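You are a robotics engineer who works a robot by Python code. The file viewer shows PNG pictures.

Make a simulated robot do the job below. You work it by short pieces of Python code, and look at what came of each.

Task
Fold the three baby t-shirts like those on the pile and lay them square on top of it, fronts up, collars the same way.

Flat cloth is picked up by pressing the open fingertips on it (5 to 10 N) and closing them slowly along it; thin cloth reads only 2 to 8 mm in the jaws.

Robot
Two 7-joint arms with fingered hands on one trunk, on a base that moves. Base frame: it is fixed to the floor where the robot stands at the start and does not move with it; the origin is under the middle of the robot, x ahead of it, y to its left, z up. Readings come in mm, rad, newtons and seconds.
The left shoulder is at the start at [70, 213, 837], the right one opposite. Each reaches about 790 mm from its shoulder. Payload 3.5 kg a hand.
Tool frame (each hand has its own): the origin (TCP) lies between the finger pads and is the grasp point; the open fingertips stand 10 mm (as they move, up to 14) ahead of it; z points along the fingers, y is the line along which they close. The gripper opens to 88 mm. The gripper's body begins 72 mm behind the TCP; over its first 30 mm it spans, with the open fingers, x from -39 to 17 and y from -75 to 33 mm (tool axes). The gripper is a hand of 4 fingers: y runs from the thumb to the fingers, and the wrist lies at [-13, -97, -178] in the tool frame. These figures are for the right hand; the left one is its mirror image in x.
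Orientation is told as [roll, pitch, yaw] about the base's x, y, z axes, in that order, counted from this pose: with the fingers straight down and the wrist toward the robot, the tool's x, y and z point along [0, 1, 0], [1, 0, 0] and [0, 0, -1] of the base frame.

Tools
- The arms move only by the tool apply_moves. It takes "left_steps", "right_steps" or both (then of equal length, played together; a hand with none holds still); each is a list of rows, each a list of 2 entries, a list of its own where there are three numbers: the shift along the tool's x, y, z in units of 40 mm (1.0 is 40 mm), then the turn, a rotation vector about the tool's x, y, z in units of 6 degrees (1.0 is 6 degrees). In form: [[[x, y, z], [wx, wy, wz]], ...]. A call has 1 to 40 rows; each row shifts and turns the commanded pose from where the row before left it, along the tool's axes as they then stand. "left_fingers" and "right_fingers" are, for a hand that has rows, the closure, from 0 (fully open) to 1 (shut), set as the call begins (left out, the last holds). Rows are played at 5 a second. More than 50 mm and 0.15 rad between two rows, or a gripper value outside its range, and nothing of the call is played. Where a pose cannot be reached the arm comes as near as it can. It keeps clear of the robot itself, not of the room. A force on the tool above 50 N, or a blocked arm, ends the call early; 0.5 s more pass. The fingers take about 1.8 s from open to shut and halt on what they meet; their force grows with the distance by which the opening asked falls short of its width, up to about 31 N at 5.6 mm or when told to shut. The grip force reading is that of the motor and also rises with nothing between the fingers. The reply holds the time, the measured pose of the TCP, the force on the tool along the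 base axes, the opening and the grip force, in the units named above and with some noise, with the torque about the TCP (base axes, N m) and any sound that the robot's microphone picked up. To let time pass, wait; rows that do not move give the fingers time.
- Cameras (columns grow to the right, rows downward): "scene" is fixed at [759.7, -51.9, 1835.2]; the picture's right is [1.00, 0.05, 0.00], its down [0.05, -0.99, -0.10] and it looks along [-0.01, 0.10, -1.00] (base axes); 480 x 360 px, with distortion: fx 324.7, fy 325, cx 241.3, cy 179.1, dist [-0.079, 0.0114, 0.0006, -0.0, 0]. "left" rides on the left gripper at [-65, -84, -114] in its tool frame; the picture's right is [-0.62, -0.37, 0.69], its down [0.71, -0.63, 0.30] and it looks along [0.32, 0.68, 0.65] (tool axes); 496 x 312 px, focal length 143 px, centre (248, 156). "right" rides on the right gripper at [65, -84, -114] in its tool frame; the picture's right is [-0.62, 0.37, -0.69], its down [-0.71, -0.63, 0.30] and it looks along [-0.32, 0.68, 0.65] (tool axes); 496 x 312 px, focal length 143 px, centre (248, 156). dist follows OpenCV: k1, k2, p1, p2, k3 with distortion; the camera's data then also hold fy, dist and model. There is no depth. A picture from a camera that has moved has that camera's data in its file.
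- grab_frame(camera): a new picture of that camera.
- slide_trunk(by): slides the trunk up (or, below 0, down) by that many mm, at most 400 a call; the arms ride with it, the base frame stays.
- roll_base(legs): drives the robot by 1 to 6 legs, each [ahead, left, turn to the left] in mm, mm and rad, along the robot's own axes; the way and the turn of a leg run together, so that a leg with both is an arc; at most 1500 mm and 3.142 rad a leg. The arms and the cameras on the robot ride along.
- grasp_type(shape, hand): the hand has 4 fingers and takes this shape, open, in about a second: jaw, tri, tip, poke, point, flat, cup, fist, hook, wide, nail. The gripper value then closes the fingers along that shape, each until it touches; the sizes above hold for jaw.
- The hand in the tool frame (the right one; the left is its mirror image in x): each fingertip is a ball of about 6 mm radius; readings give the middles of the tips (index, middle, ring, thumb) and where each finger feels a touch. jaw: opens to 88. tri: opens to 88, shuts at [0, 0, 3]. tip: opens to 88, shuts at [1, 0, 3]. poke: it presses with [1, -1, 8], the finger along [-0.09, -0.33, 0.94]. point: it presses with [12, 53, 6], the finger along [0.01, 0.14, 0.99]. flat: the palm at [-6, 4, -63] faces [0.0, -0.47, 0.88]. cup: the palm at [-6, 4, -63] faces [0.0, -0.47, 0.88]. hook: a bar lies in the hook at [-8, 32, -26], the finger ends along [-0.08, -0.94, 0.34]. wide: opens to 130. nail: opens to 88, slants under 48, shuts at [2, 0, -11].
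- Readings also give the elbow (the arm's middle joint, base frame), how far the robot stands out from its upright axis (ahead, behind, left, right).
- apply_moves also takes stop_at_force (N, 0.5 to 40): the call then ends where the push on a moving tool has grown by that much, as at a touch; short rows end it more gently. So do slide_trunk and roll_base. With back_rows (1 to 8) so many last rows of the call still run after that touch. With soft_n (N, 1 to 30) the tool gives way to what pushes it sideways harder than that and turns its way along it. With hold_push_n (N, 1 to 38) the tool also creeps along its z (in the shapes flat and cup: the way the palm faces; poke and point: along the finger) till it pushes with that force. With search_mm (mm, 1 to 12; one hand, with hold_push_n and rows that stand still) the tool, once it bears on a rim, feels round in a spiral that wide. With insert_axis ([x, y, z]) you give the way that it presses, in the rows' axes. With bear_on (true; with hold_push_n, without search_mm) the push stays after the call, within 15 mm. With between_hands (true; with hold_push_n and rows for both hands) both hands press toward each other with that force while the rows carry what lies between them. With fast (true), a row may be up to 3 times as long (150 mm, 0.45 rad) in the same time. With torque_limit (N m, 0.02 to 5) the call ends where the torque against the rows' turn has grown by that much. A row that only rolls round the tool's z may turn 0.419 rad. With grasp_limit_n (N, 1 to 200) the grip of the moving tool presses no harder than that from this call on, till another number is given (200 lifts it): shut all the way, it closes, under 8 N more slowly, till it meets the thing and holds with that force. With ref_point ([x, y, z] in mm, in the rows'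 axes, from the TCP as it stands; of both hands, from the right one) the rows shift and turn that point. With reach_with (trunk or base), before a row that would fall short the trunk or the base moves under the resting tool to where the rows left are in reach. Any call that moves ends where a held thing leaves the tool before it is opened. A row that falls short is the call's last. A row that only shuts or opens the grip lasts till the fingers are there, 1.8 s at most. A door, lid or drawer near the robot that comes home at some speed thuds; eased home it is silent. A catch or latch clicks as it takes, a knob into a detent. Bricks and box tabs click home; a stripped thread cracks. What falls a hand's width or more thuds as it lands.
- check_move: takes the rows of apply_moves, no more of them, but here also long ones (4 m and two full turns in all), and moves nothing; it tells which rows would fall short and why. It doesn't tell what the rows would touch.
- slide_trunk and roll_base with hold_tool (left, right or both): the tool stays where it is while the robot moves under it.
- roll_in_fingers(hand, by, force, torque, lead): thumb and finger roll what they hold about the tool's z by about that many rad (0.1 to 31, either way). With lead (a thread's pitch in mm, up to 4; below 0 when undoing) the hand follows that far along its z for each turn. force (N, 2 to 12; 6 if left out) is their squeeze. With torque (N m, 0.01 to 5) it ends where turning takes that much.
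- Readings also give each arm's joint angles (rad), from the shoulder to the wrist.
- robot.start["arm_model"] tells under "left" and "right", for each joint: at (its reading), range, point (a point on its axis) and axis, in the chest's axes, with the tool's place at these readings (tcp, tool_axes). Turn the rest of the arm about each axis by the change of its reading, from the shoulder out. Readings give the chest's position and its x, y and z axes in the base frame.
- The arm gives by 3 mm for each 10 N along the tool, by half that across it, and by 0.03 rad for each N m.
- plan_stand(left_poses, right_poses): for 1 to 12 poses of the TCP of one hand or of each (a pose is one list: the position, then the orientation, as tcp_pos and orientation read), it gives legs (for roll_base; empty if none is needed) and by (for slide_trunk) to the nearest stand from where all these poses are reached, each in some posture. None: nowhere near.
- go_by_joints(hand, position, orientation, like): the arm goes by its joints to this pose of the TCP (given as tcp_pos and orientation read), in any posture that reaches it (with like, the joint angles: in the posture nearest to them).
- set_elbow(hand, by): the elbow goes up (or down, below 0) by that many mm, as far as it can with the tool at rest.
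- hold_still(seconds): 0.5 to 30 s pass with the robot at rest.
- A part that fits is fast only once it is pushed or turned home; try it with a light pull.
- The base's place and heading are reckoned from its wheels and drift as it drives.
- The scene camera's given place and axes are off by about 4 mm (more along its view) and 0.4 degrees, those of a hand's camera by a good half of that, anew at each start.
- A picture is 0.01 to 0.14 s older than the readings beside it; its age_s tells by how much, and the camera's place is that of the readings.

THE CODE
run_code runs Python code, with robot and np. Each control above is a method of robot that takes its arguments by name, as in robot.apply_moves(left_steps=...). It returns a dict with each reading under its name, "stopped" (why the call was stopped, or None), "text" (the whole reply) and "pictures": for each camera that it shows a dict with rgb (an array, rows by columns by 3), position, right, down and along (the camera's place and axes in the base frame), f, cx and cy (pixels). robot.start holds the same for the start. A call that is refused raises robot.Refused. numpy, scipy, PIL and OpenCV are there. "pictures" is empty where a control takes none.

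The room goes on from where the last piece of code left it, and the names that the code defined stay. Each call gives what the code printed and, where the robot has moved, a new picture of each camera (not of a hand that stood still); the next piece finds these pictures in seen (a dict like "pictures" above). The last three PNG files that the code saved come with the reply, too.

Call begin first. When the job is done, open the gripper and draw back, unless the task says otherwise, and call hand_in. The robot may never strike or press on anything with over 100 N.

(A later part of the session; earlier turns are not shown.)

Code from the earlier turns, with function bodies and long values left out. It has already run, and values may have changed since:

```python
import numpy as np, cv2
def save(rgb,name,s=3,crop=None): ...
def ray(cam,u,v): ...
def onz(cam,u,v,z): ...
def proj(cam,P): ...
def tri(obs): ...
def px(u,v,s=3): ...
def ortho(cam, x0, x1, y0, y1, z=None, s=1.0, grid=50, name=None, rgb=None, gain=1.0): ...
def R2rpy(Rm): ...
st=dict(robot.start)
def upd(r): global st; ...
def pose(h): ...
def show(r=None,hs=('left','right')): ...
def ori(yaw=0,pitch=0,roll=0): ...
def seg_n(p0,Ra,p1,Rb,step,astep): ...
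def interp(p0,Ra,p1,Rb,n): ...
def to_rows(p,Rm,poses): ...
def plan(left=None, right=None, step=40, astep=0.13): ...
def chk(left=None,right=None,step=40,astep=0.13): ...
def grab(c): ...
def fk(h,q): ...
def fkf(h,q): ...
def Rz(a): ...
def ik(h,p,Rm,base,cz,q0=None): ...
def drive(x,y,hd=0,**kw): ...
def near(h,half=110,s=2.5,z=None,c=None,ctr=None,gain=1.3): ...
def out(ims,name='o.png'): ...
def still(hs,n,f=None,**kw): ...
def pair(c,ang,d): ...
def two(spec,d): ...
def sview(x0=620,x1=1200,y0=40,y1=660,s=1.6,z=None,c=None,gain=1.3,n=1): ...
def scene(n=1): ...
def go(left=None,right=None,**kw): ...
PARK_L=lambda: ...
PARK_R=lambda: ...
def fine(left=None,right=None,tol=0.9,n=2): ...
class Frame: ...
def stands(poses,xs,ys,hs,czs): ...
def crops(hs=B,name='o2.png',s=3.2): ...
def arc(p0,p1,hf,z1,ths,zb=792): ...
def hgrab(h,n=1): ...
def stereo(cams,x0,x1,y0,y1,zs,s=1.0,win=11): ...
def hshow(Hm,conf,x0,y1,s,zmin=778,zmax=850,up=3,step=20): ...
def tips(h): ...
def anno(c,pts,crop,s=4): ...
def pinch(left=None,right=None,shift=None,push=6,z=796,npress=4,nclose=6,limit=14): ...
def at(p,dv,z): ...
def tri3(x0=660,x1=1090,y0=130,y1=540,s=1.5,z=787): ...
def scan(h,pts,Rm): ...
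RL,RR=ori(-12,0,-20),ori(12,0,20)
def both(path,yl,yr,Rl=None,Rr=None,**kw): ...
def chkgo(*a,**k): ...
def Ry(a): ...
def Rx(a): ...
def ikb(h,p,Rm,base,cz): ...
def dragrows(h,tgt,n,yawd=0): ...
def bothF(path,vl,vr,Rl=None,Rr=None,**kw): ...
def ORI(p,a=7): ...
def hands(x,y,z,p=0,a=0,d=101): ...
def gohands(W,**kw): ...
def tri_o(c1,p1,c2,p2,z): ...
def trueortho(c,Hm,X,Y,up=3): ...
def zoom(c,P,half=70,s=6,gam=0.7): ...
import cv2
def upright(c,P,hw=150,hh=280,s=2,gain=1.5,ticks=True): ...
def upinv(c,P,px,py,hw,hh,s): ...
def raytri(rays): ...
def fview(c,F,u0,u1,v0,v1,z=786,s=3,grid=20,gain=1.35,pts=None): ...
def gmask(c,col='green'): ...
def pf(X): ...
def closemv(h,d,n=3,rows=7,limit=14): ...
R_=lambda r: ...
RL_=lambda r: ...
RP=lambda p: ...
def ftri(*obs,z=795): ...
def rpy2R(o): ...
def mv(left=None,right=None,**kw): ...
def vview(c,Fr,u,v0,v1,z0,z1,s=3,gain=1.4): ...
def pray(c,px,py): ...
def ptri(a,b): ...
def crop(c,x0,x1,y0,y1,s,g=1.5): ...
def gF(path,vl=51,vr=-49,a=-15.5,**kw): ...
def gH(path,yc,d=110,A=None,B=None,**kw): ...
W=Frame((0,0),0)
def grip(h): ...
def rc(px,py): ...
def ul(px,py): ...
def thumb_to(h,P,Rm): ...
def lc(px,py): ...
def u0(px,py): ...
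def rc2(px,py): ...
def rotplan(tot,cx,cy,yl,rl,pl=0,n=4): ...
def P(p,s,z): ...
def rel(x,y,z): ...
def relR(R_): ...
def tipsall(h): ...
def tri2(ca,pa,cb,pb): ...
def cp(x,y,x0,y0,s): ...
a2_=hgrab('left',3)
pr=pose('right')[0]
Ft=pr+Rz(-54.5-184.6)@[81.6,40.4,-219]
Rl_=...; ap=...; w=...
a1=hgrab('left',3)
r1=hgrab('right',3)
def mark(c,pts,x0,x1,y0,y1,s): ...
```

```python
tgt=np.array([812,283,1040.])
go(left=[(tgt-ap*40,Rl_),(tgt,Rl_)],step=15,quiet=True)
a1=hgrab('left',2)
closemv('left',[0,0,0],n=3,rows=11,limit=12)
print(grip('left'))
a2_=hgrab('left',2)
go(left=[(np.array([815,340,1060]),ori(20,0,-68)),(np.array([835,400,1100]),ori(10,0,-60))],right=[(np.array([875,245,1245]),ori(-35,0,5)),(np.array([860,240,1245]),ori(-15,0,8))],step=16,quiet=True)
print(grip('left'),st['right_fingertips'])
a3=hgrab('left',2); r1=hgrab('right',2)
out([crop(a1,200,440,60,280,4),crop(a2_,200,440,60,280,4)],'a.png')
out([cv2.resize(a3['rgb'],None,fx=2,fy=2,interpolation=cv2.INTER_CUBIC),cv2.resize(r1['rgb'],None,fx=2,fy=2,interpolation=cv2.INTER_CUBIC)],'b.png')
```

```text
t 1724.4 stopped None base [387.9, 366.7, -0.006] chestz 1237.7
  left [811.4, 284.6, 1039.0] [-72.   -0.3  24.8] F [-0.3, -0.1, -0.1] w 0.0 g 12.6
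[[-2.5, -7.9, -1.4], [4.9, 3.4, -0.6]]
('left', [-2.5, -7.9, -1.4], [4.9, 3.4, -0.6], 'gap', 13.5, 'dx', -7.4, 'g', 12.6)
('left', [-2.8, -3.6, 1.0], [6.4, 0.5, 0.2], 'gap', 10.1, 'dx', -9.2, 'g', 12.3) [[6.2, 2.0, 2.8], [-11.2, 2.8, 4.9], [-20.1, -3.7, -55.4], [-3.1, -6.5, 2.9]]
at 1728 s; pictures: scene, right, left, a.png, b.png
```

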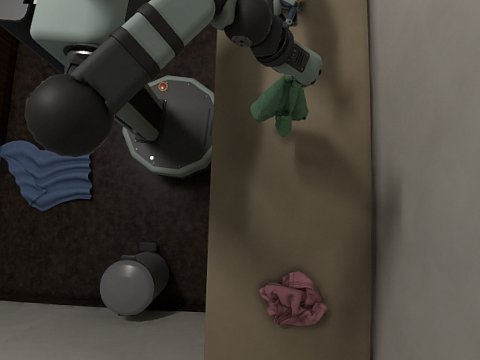

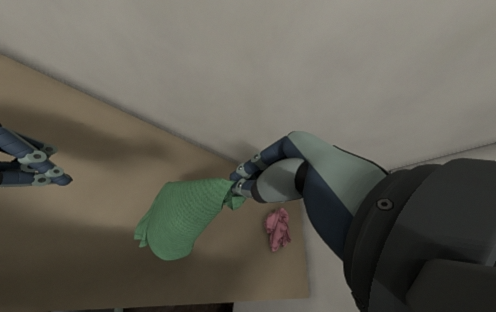

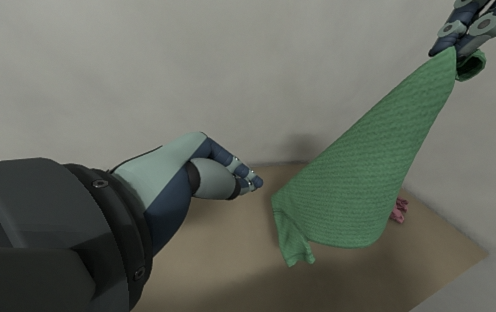

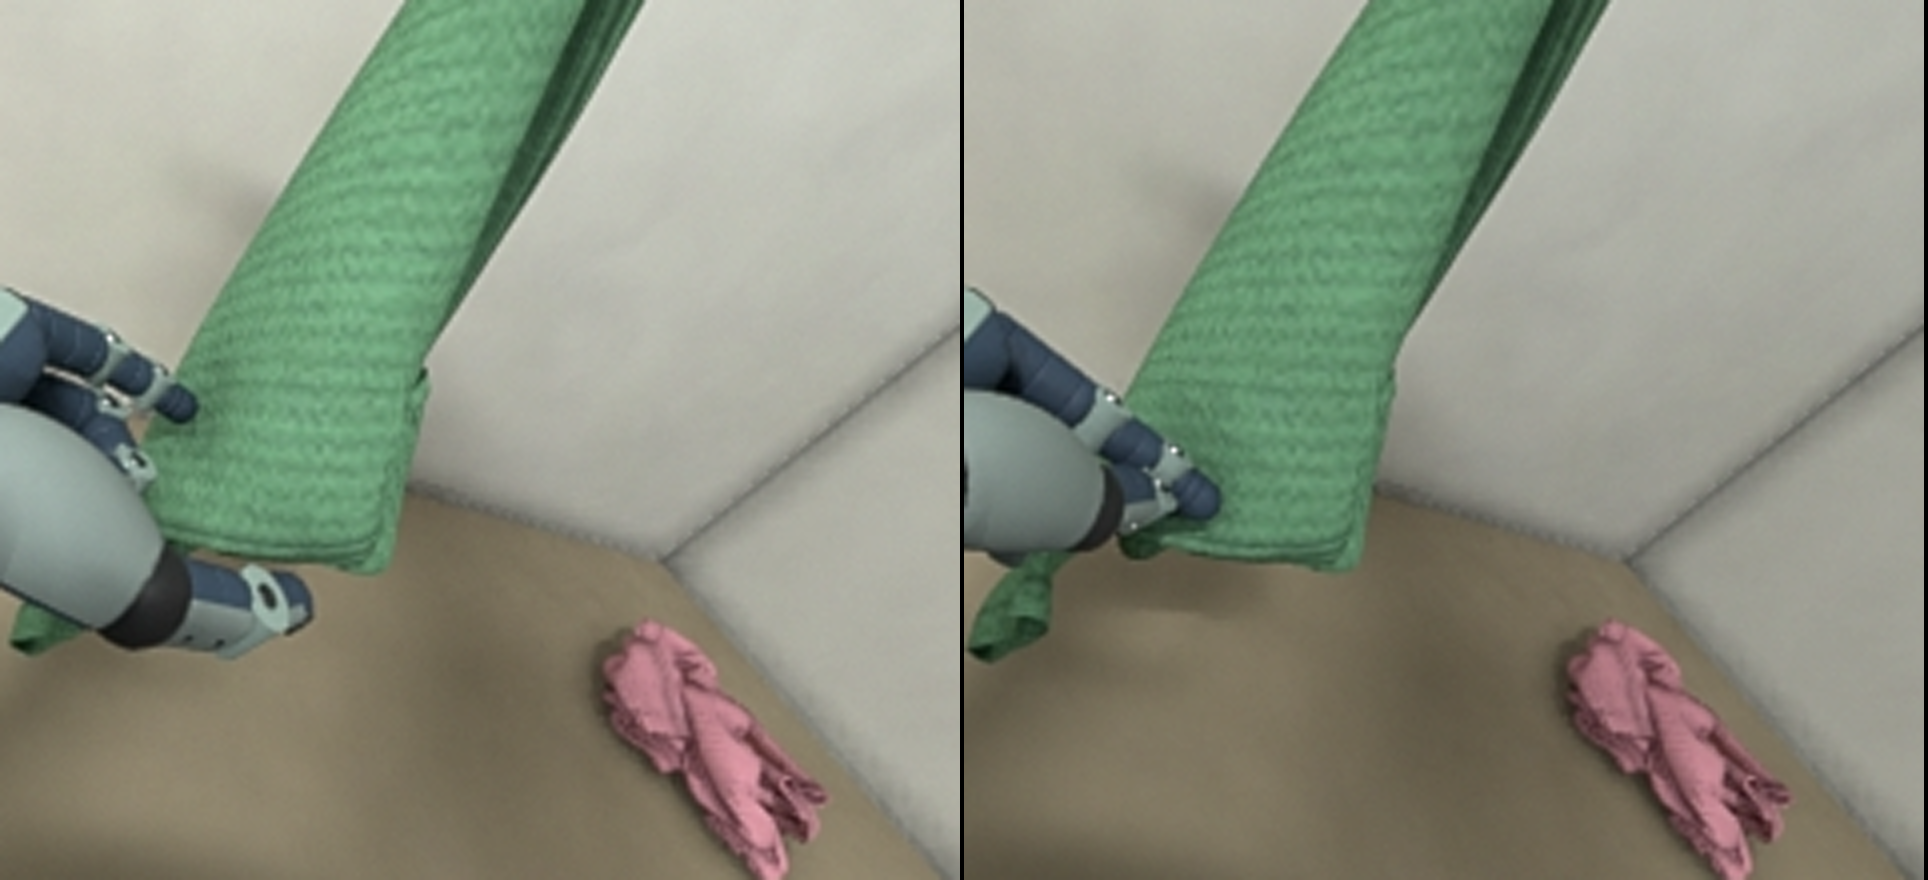

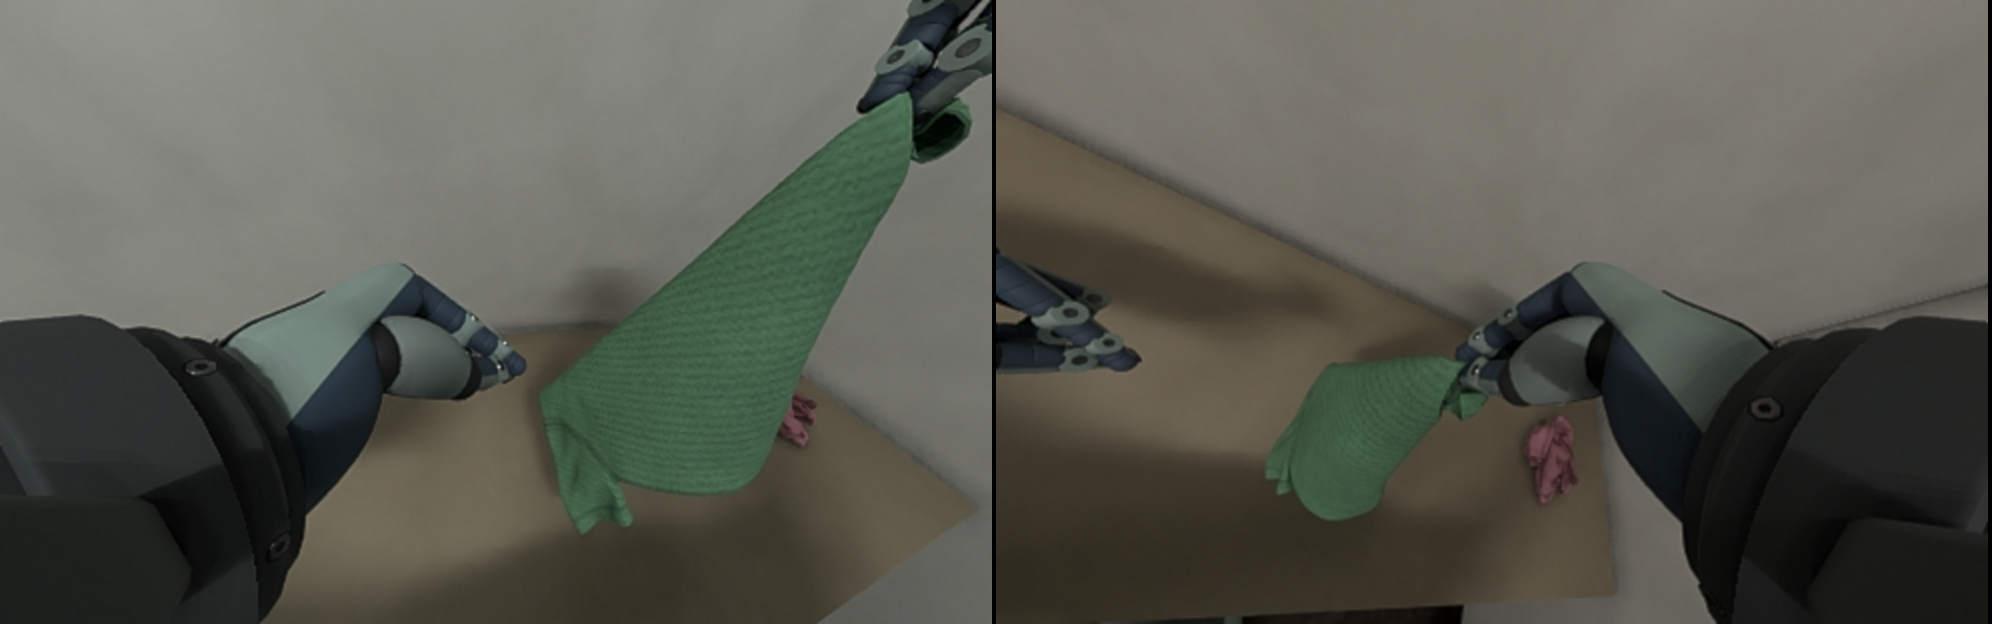

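```python
go(left=[(rel(430,190,1200),RL)],right=[(rel(445,-140,1245),ori(-55,0,5))],step=25,quiet=True,lf=0.6)
drive(175,360,0)
upd(robot.slide_trunk(by=-200)); show()
Rg=ori(-55,0,5)
w=[(np.array([625,225,990]),Rg),(np.array([690,225,900]),Rg),(np.array([770,220,845]),Rg)]
print(chk(right=w)['text'][:200])
go(right=w,step=18,quiet=True)
a3=hgrab('left',2); r1=hgrab('right',2)
out([cv2.resize(a3['rgb'],None,fx=2,fy=2,interpolation=cv2.INTER_CUBIC),cv2.resize(r1['rgb'],None,fx=2,fy=2,interpolation=cv2.INTER_CUBIC)],'b.png')
```

```text
base [172.4, 357.2, -0.008] None
t 1738.1 stopped None base [172.5, 357.3, -0.008] chestz 1039.8
  left [601.5, 549.1, 999.7] [-20.   -0.1 -11.9] F [0.2, 0.1, 0.2] w 34.7 g 0.1
  right [618.0, 217.8, 1045.0] [  5.    0.  -55.2] F [1.0, 0.8, -0.1] w 0.0 g 13.9
every row is in reach
right fingertips at the last pose, as now bent (base frame): [[776.0, 222.0, 843.0], [763.0, 212.0, 841.0], [746.0, 209.0, 899.0], [764.0, 223.0, 842.0]]
at 1742 s; pictures: scene, right, left, b.png
```

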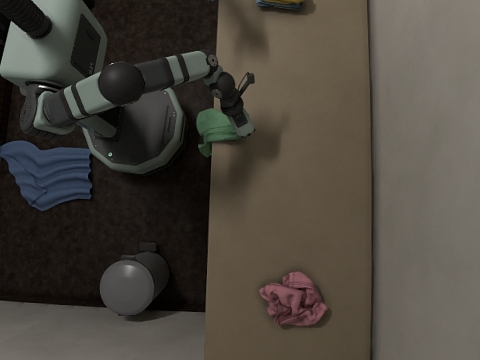

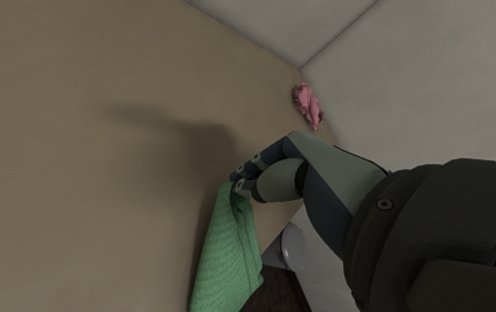

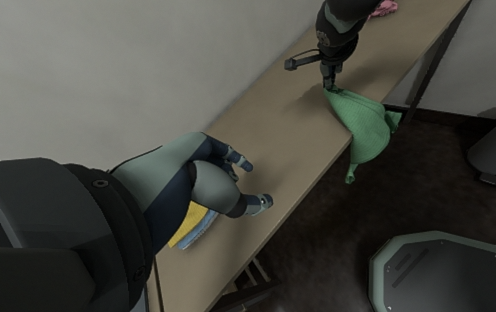

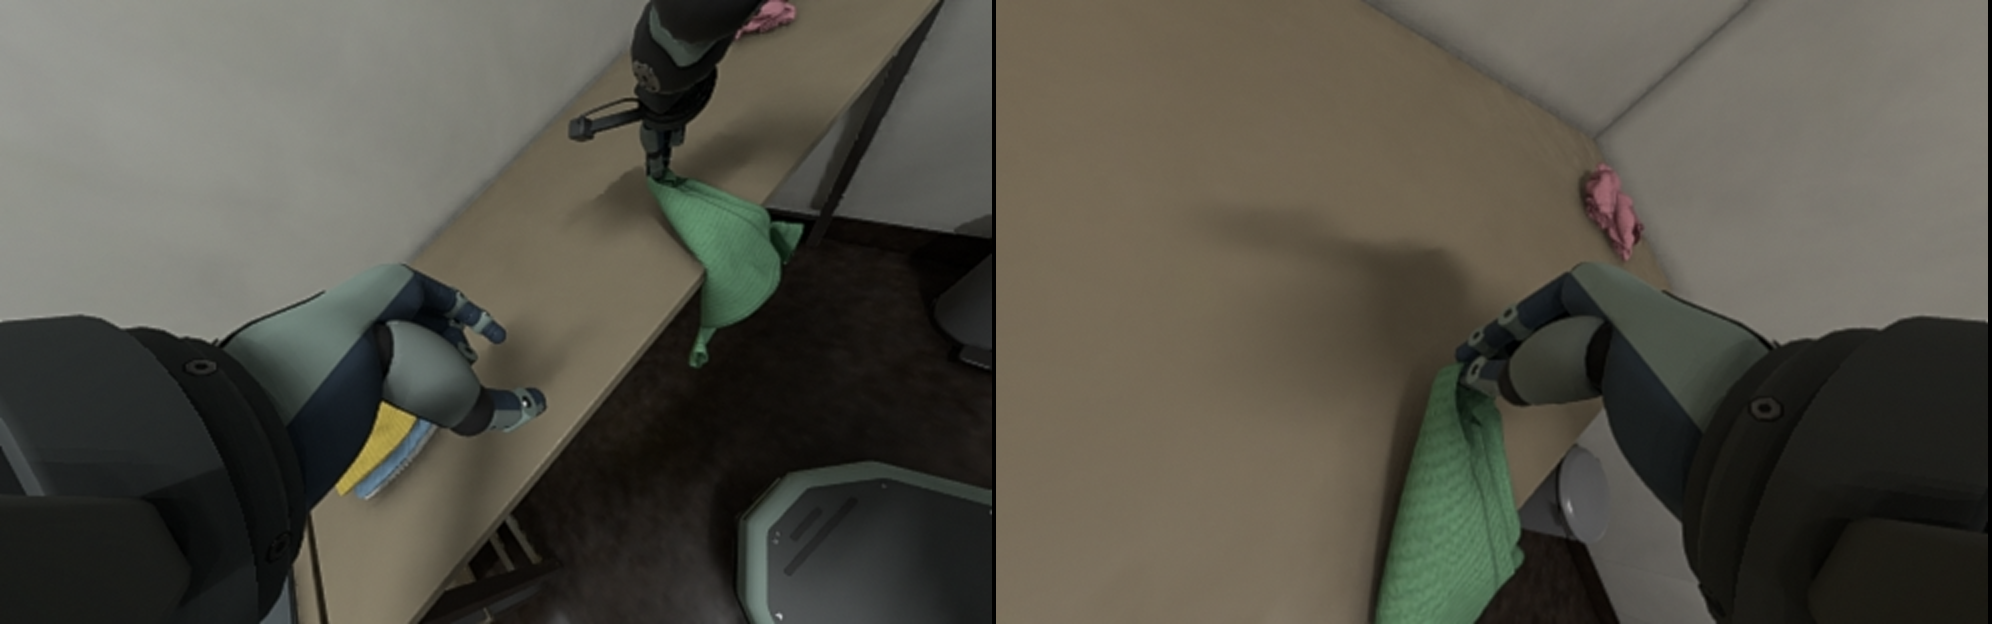

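```python
drive(400,350,0)
show()
go(right=[(np.array([1020,205,815]),Rg)],step=18,quiet=True)
go(left=[(np.array([830,400,880]),ori(-15,0,-30))],step=35,quiet=True)
cl=hgrab('left',3)
out([fview(cl,W,620,1060,100,400,z=795,s=4)],'a.png')
out([sview(600,1100,60,460,3,790,n=2)],'b.png')
```

```text
base [409.7, 349.0, -0.001] None
t 1746.4 stopped None base [409.7, 349.0, -0.001] chestz 1039.6
  left [833.8, 542.0, 1000.2] [-20.2  -0.2 -11.7] F [0.1, 0.6, 0.4] w 34.7 g 0.0
  right [1000.9, 213.9, 846.8] [  5.1   0.  -55. ] F [-1.3, -0.1, -0.4] w 0.0 g 13.6
at 1750 s; pictures: scene, right, left, a.png, b.png
```

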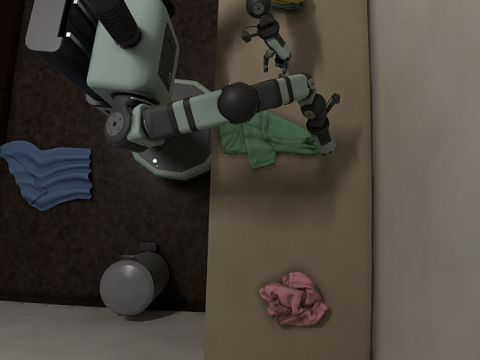

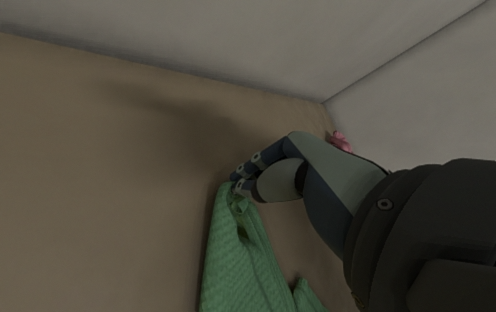

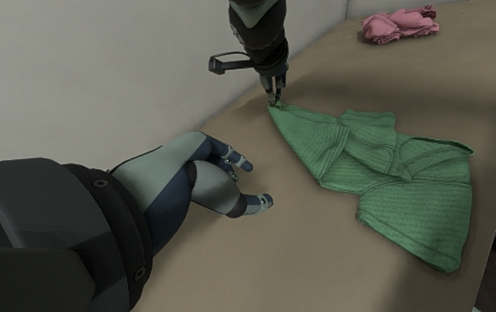

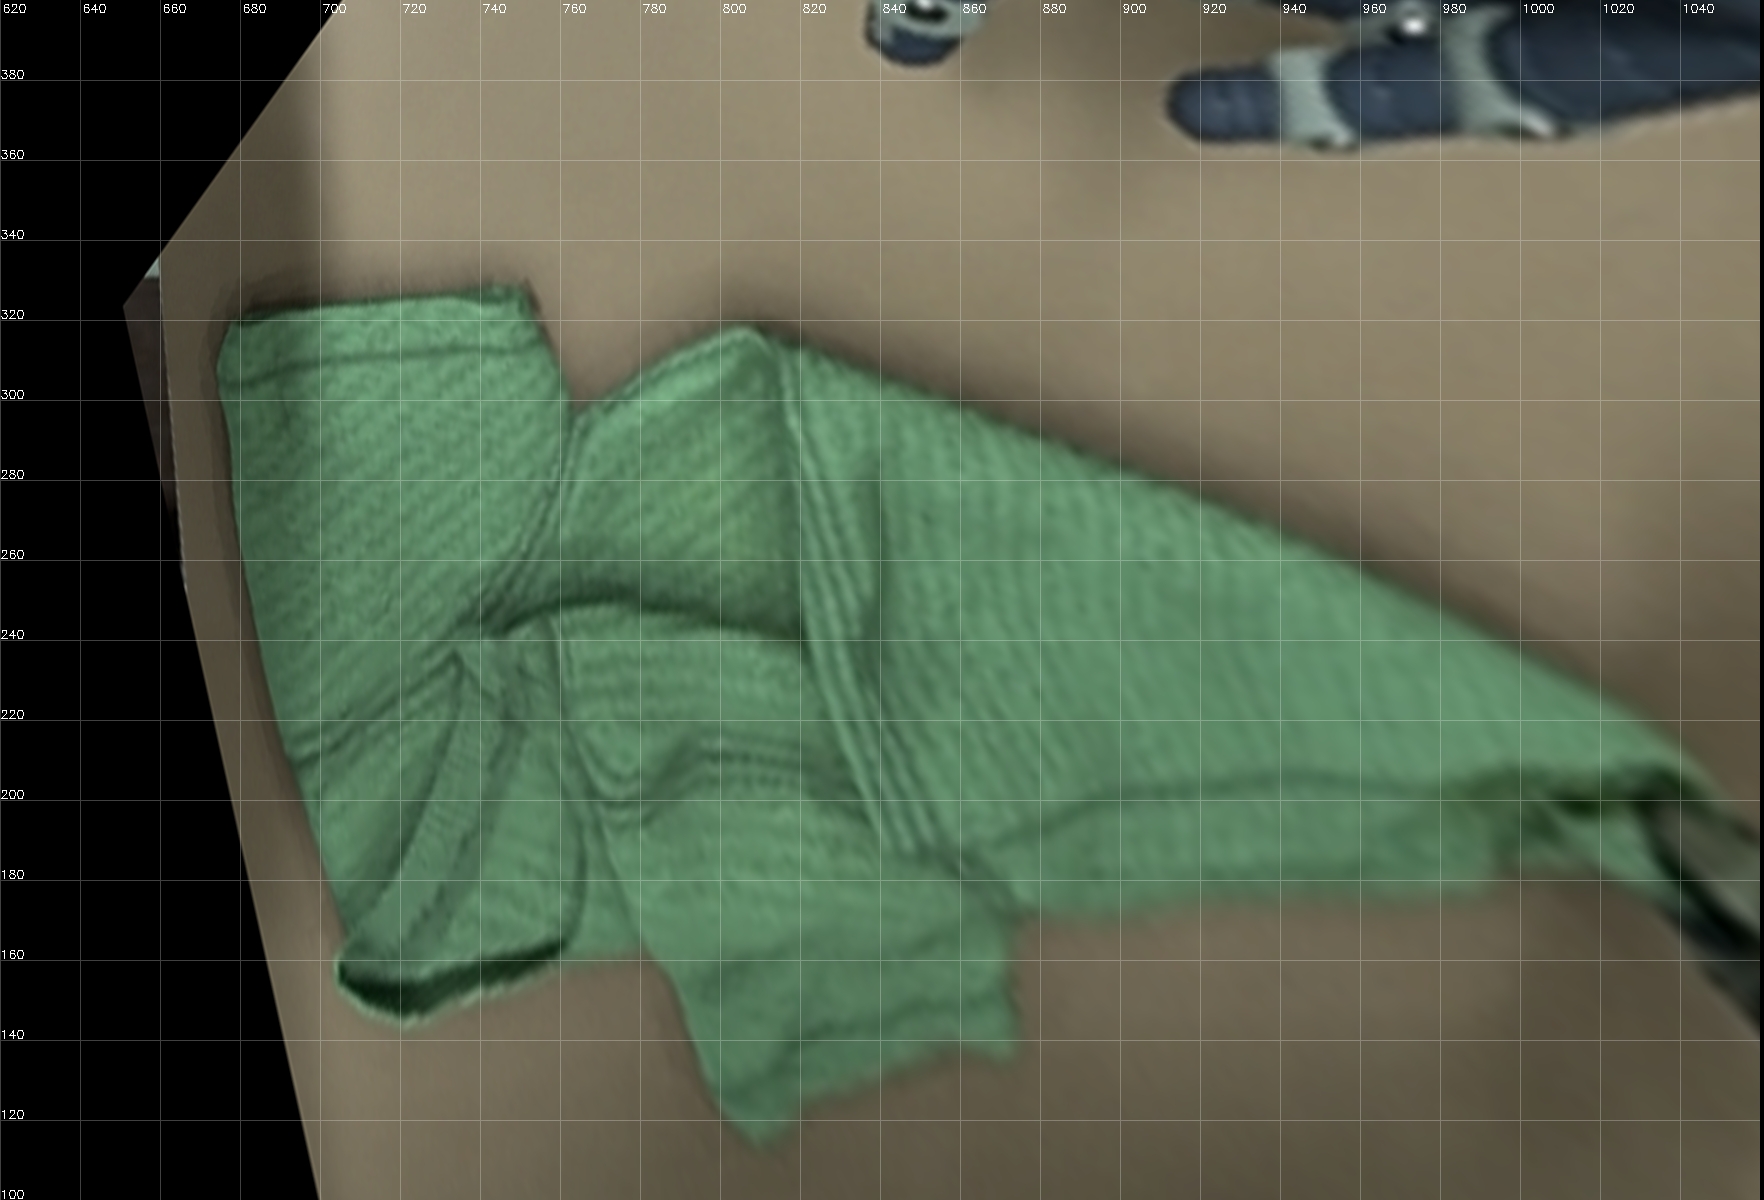

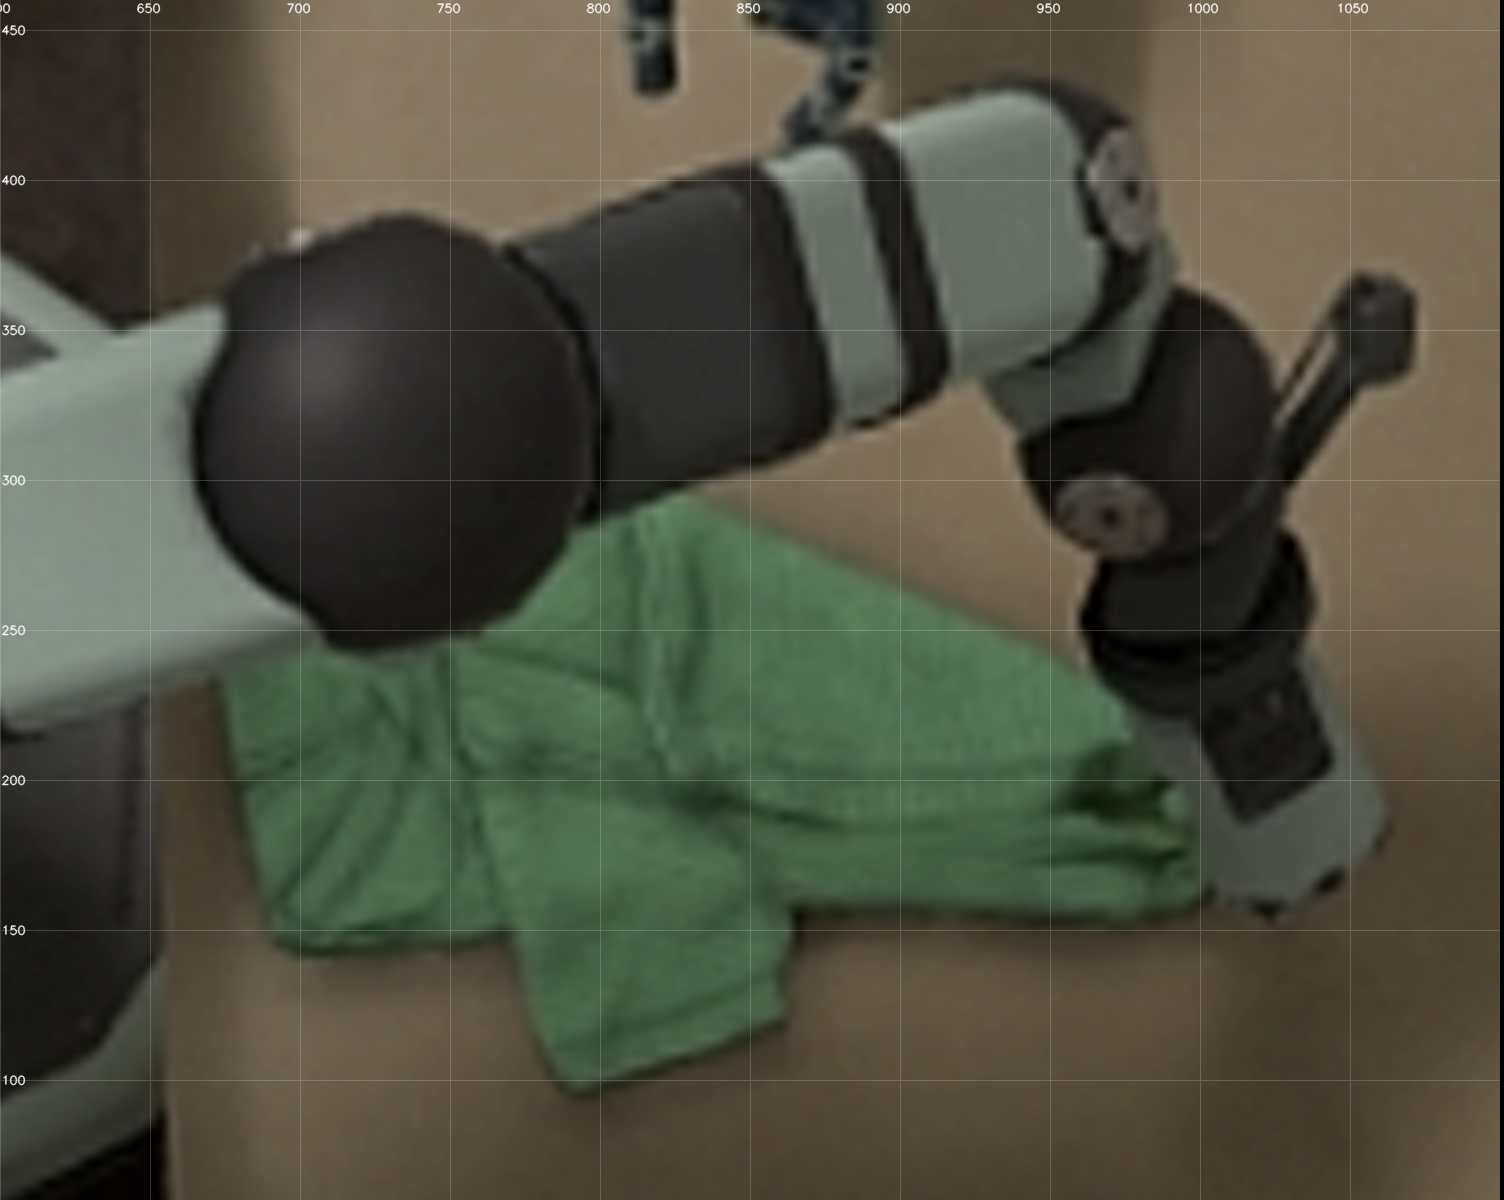

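```python
go(left=[(np.array([800,420,900]),ori(-15,0,-30))],right=[(np.array([1010,200,830]),ori(-20,0,10)),(np.array([1005,195,825]),ori(10,0,15))][-1:],step=20,quiet=True)
go(left=[(np.array([835,250,850]),ori(15,0,-10))],step=30,quiet=True,lf=0.7)
c1=hgrab('left',3); c2=hgrab('right',3)
out([fview(c1,W,780,930,140,280,z=800,s=6,pts=tips('left')),fview(c2,W,780,930,140,280,z=800,s=6,pts=tips('left'))],'a.png')
out([cv2.resize(c1['rgb'],None,fx=2,fy=2,interpolation=cv2.INTER_CUBIC),cv2.resize(c2['rgb'],None,fx=2,fy=2,interpolation=cv2.INTER_CUBIC)],'b.png')
print(st['right_fingertips'],c1['position'],c2['position'])
```

```text
[[6.2, 2.0, 2.8], [-11.2, 2.8, 4.9], [-20.1, -3.7, -55.4], [-3.3, -4.8, 3.8]] [763.1 185.  971.2] [918.  213.  952.8]
at 1754 s; pictures: scene, right, left, a.png, b.png
```

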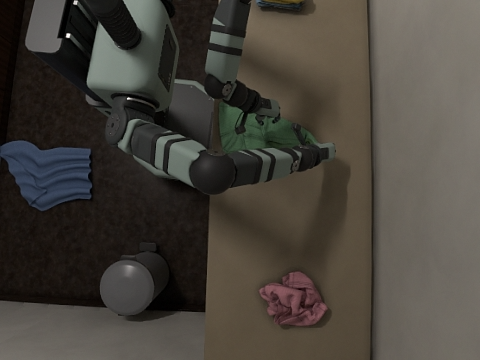

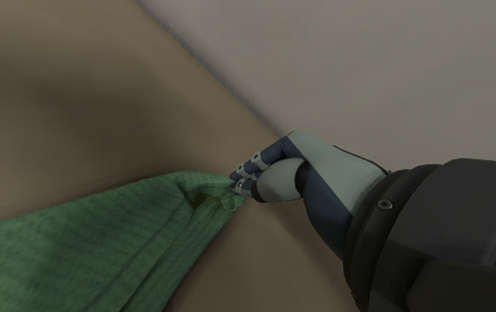

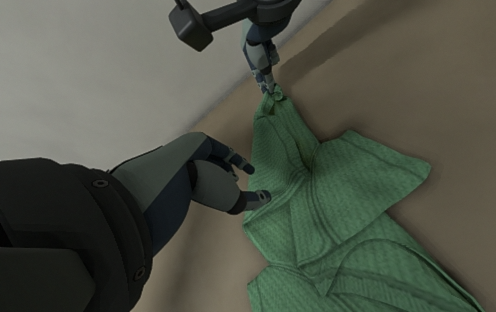

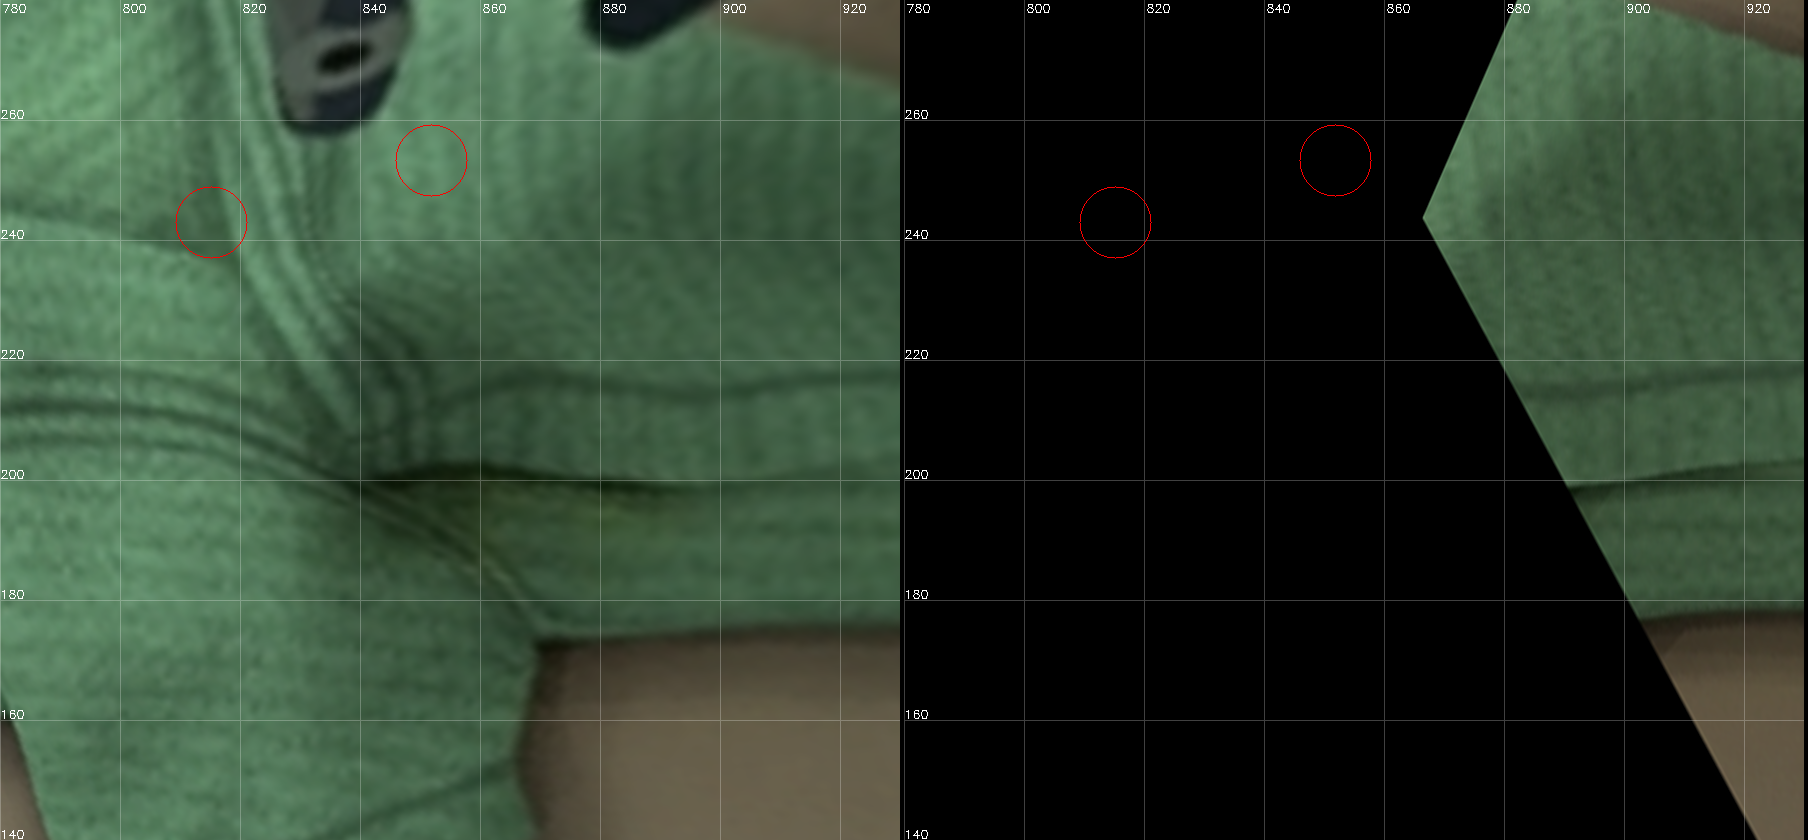

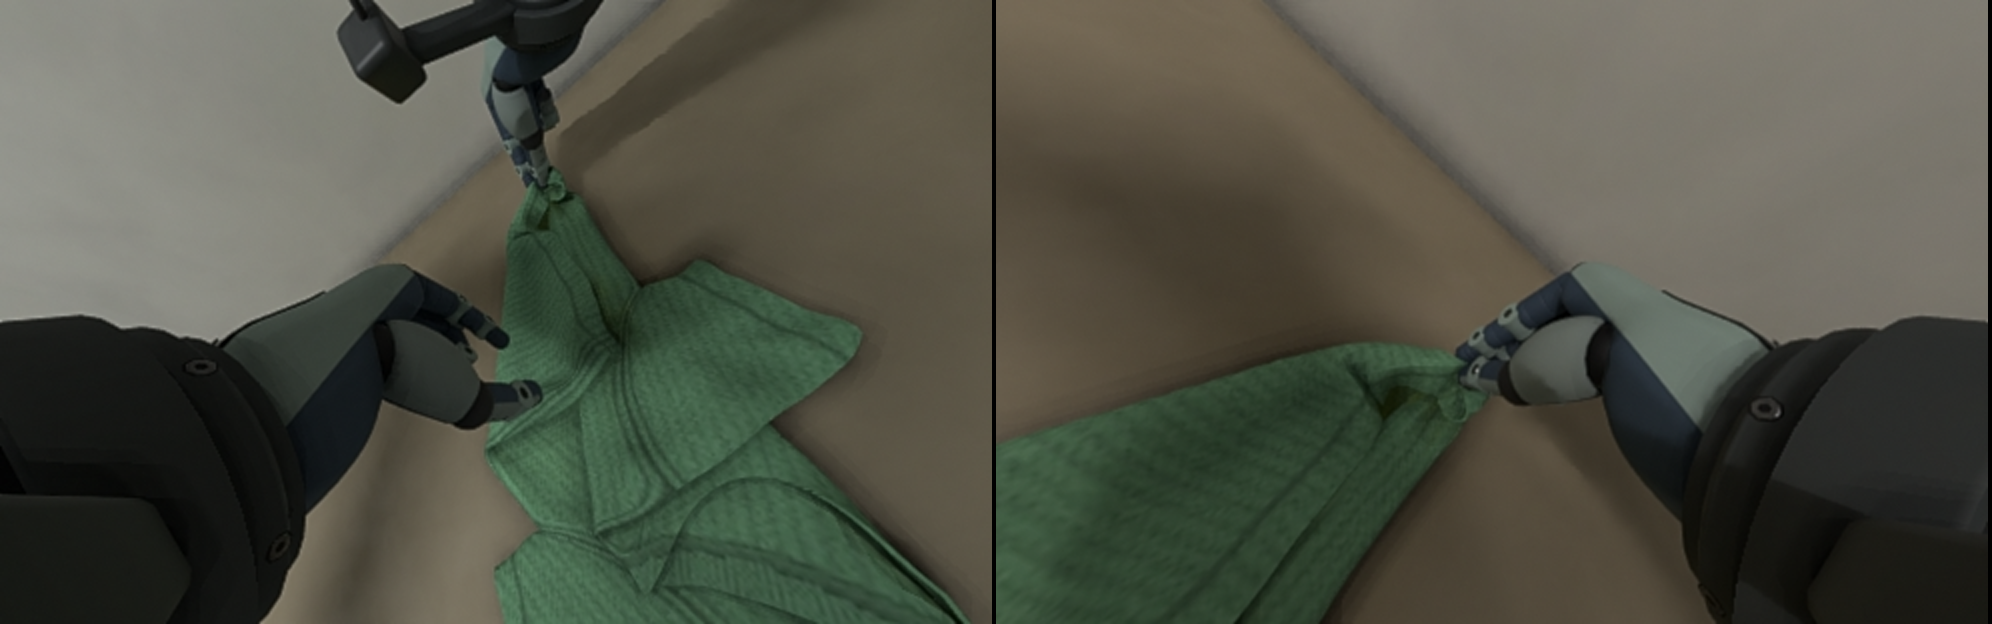

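```python
def tri_pts(*obs):
    rays=[]
    for c_0,Q in obs:
        C=np.array(c_0['position'],float); Q=np.array(Q,float); rays.append((C,(Q-C)/np.linalg.norm(Q-C)))
    return raytri(rays)
print('stitch/seam',tri_pts((cl,(853,187,795)),(c1,(847,211,800))))
print('stitch x900',tri_pts((cl,(900,201,795)),(c1,(898,214,800))))
print('seam over sleeve edge',tri_pts((cl,(822,240,795)),(c1,(820,240,800))))
print('armpit',tri_pts((cl,(873,171,795)),(c1,(870,173,800))))
print('sleeve seam',tri_pts((cl,(800,207,795)),(c1,(795,212,800))))
out([crop(c1,255,345,130,215,11)],'a.png')
```

```text
stitch/seam (array([842. , 208.9, 814.3]), [1.8, 1.8])
stitch x900 (array([892.3, 212.8, 806.8]), [0.3, 0.3])
seam over sleeve edge (array([821.4, 241.2, 796.4]), [0.2, 0.2])
armpit (array([872.2, 172.8, 796.5]), [0.0, 0.0])
sleeve seam (array([797. , 212.1, 799.9]), [1.9, 1.9])
at 1754 s; pictures: a.png
```

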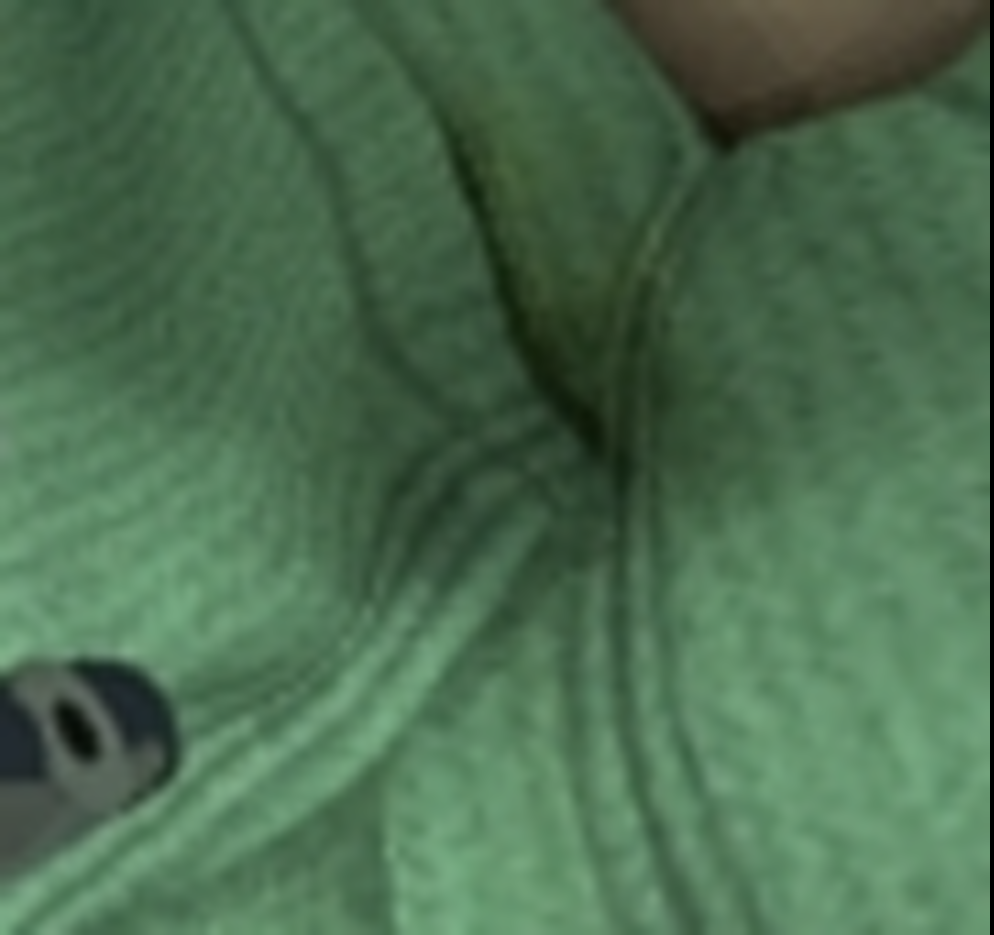

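```python
Rl_=ori(20,0,-8)
go(left=[(np.array([840,213,830]),Rl_)],step=20,quiet=True)
go(left=[(np.array([840,213,808]),Rl_)],step=10,quiet=True)
fine(left=(np.array([840,213,808]),Rl_))
c1=hgrab('left',2)
closemv('left',[0,0,0],n=3,rows=7,limit=12)
print(grip('left'))
go(left=[(np.array([842,222,850]),Rl_)],step=12,quiet=True)
print(grip('left'))
c2=hgrab('left',2)
out([crop(c1,200,350,110,250,6),crop(c2,200,350,110,250,6)],'a.png')
```

```text
NOT MOVED: left hand would fall short: row 2 (row 2: the arm would meet the robot's body; short by 10.0 mm and 0.017 rad; the last pose is in reach with the trunk moved by 50.0 mm; with reach_with the robot looks for a place from which the rows are in reach)
left fingertips at the last pose, as now bent (base frame): [[858.0, 220.0, 825.0], [833.0, 225.0, 868.0], [825.0, 237.0, 873.0], [821.0, 207.0, 826.0]]
Traceback (most recent call last):
  File "code339", line 2, in <module>
    go(left=[(np.array([840,213,830]),Rl_)],step=20,quiet=True)
    ~~^^^^^^^^^^^^^^^^^^^^^^^^^^^^^^^^^^^^^^^^^^^^^^^^^^^^^^^^^
  File "code23", line 3, in go
    def go(left=None,right=None,**kw): return _go(left,right,**kw)
                                              ~~~^^^^^^^^^^^^^^^^^
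  File "code18", line 12, in go
    if not c.startswith('every'): print('NOT MOVED:',c); raise RuntimeError('unreachable')
                                                         ^^^^^^^^^^^^^^^^^^^^^^^^^^^^^^^^^
RuntimeError: unreachable
at 1754 s; pictures: scene
```

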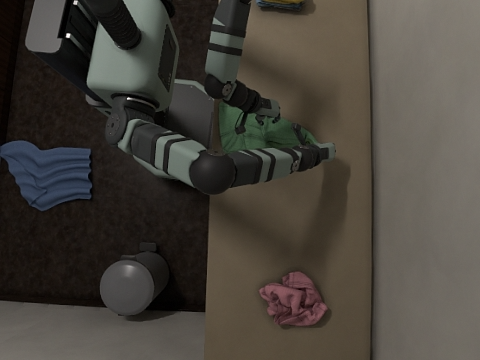

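```python
drive(385,260,0,hold_tool='both'); show()
c1=hgrab('left',2)
out([fview(c1,W,780,930,140,280,z=800,s=6,pts=tips('left'))],'a.png')
print(chk(left=[(np.array([840,213,830]),Rl_),(np.array([840,213,808]),Rl_)])['text'][:100])
```

```text
base [380.0, 259.4, -0.007] None
t 1756.9 stopped None base [380.0, 259.4, -0.007] chestz 1039.2
  left [833.4, 248.0, 850.1] [-9.9 -0.1 14.8] F [1.1, 0.7, -0.7] w 23.0 g 0.1
  right [1004.4, 192.5, 825.1] [15.  -0.1  9.9] F [0.3, 0.0, 0.0] w 0.0 g 14.0
every row is in reach
left fingertips at the last pose, as now bent (base frame): [[857.0, 220.0, 80
at 1757 s; pictures: scene, a.png
```

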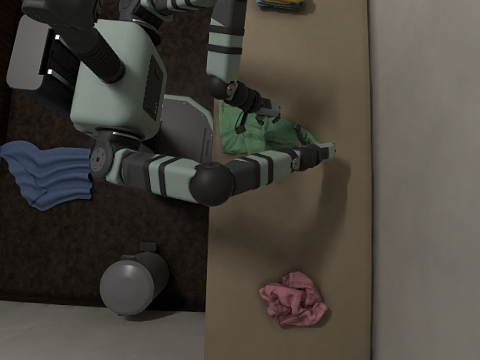

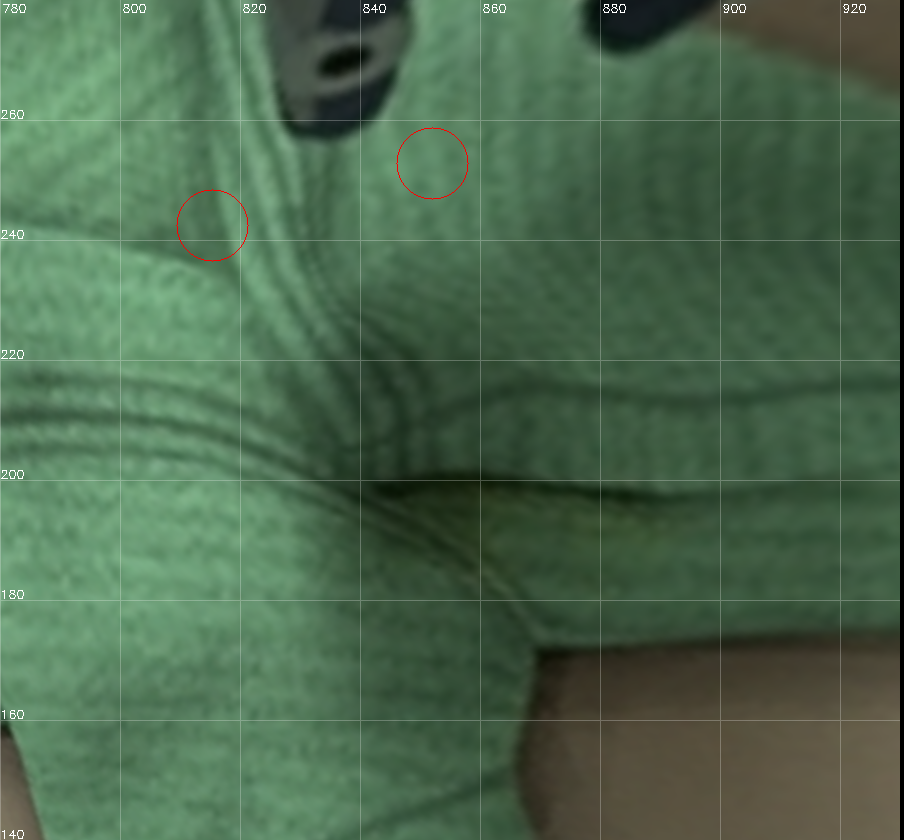

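```python
go(left=[(np.array([840,213,830]),Rl_)],step=20,quiet=True)
go(left=[(np.array([840,213,807]),Rl_)],step=10,quiet=True)
fine(left=(np.array([840,213,807]),Rl_))
c1=hgrab('left',2)
closemv('left',[0,0,0],n=3,rows=7,limit=12)
print(grip('left'))
go(left=[(np.array([842,222,850]),Rl_)],step=12,quiet=True)
print(grip('left'))
c2=hgrab('left',2)
out([crop(c1,200,350,110,250,6),crop(c2,200,350,110,250,6)],'a.png')
```

```text
t 1761.8 stopped None base [380.1, 259.5, -0.007] chestz 1039.1
  left [840.0, 213.0, 806.9] [-8.  -0.1 19.9] F [0.1, 0.5, -0.3] w 0.0 g 11.9
[[-1.7, 3.7, 4.6], [-0.2, -7.0, 4.9]]
('left', [-1.7, 3.7, 4.6], [-0.2, -7.0, 4.9], 'gap', 10.8, 'dx', -1.5, 'g', 11.9)
('left', [-1.7, 3.7, 4.6], [-0.2, -7.0, 4.9], 'gap', 10.8, 'dx', -1.5, 'g', 11.6)
at 1763 s; pictures: scene, left, a.png
```

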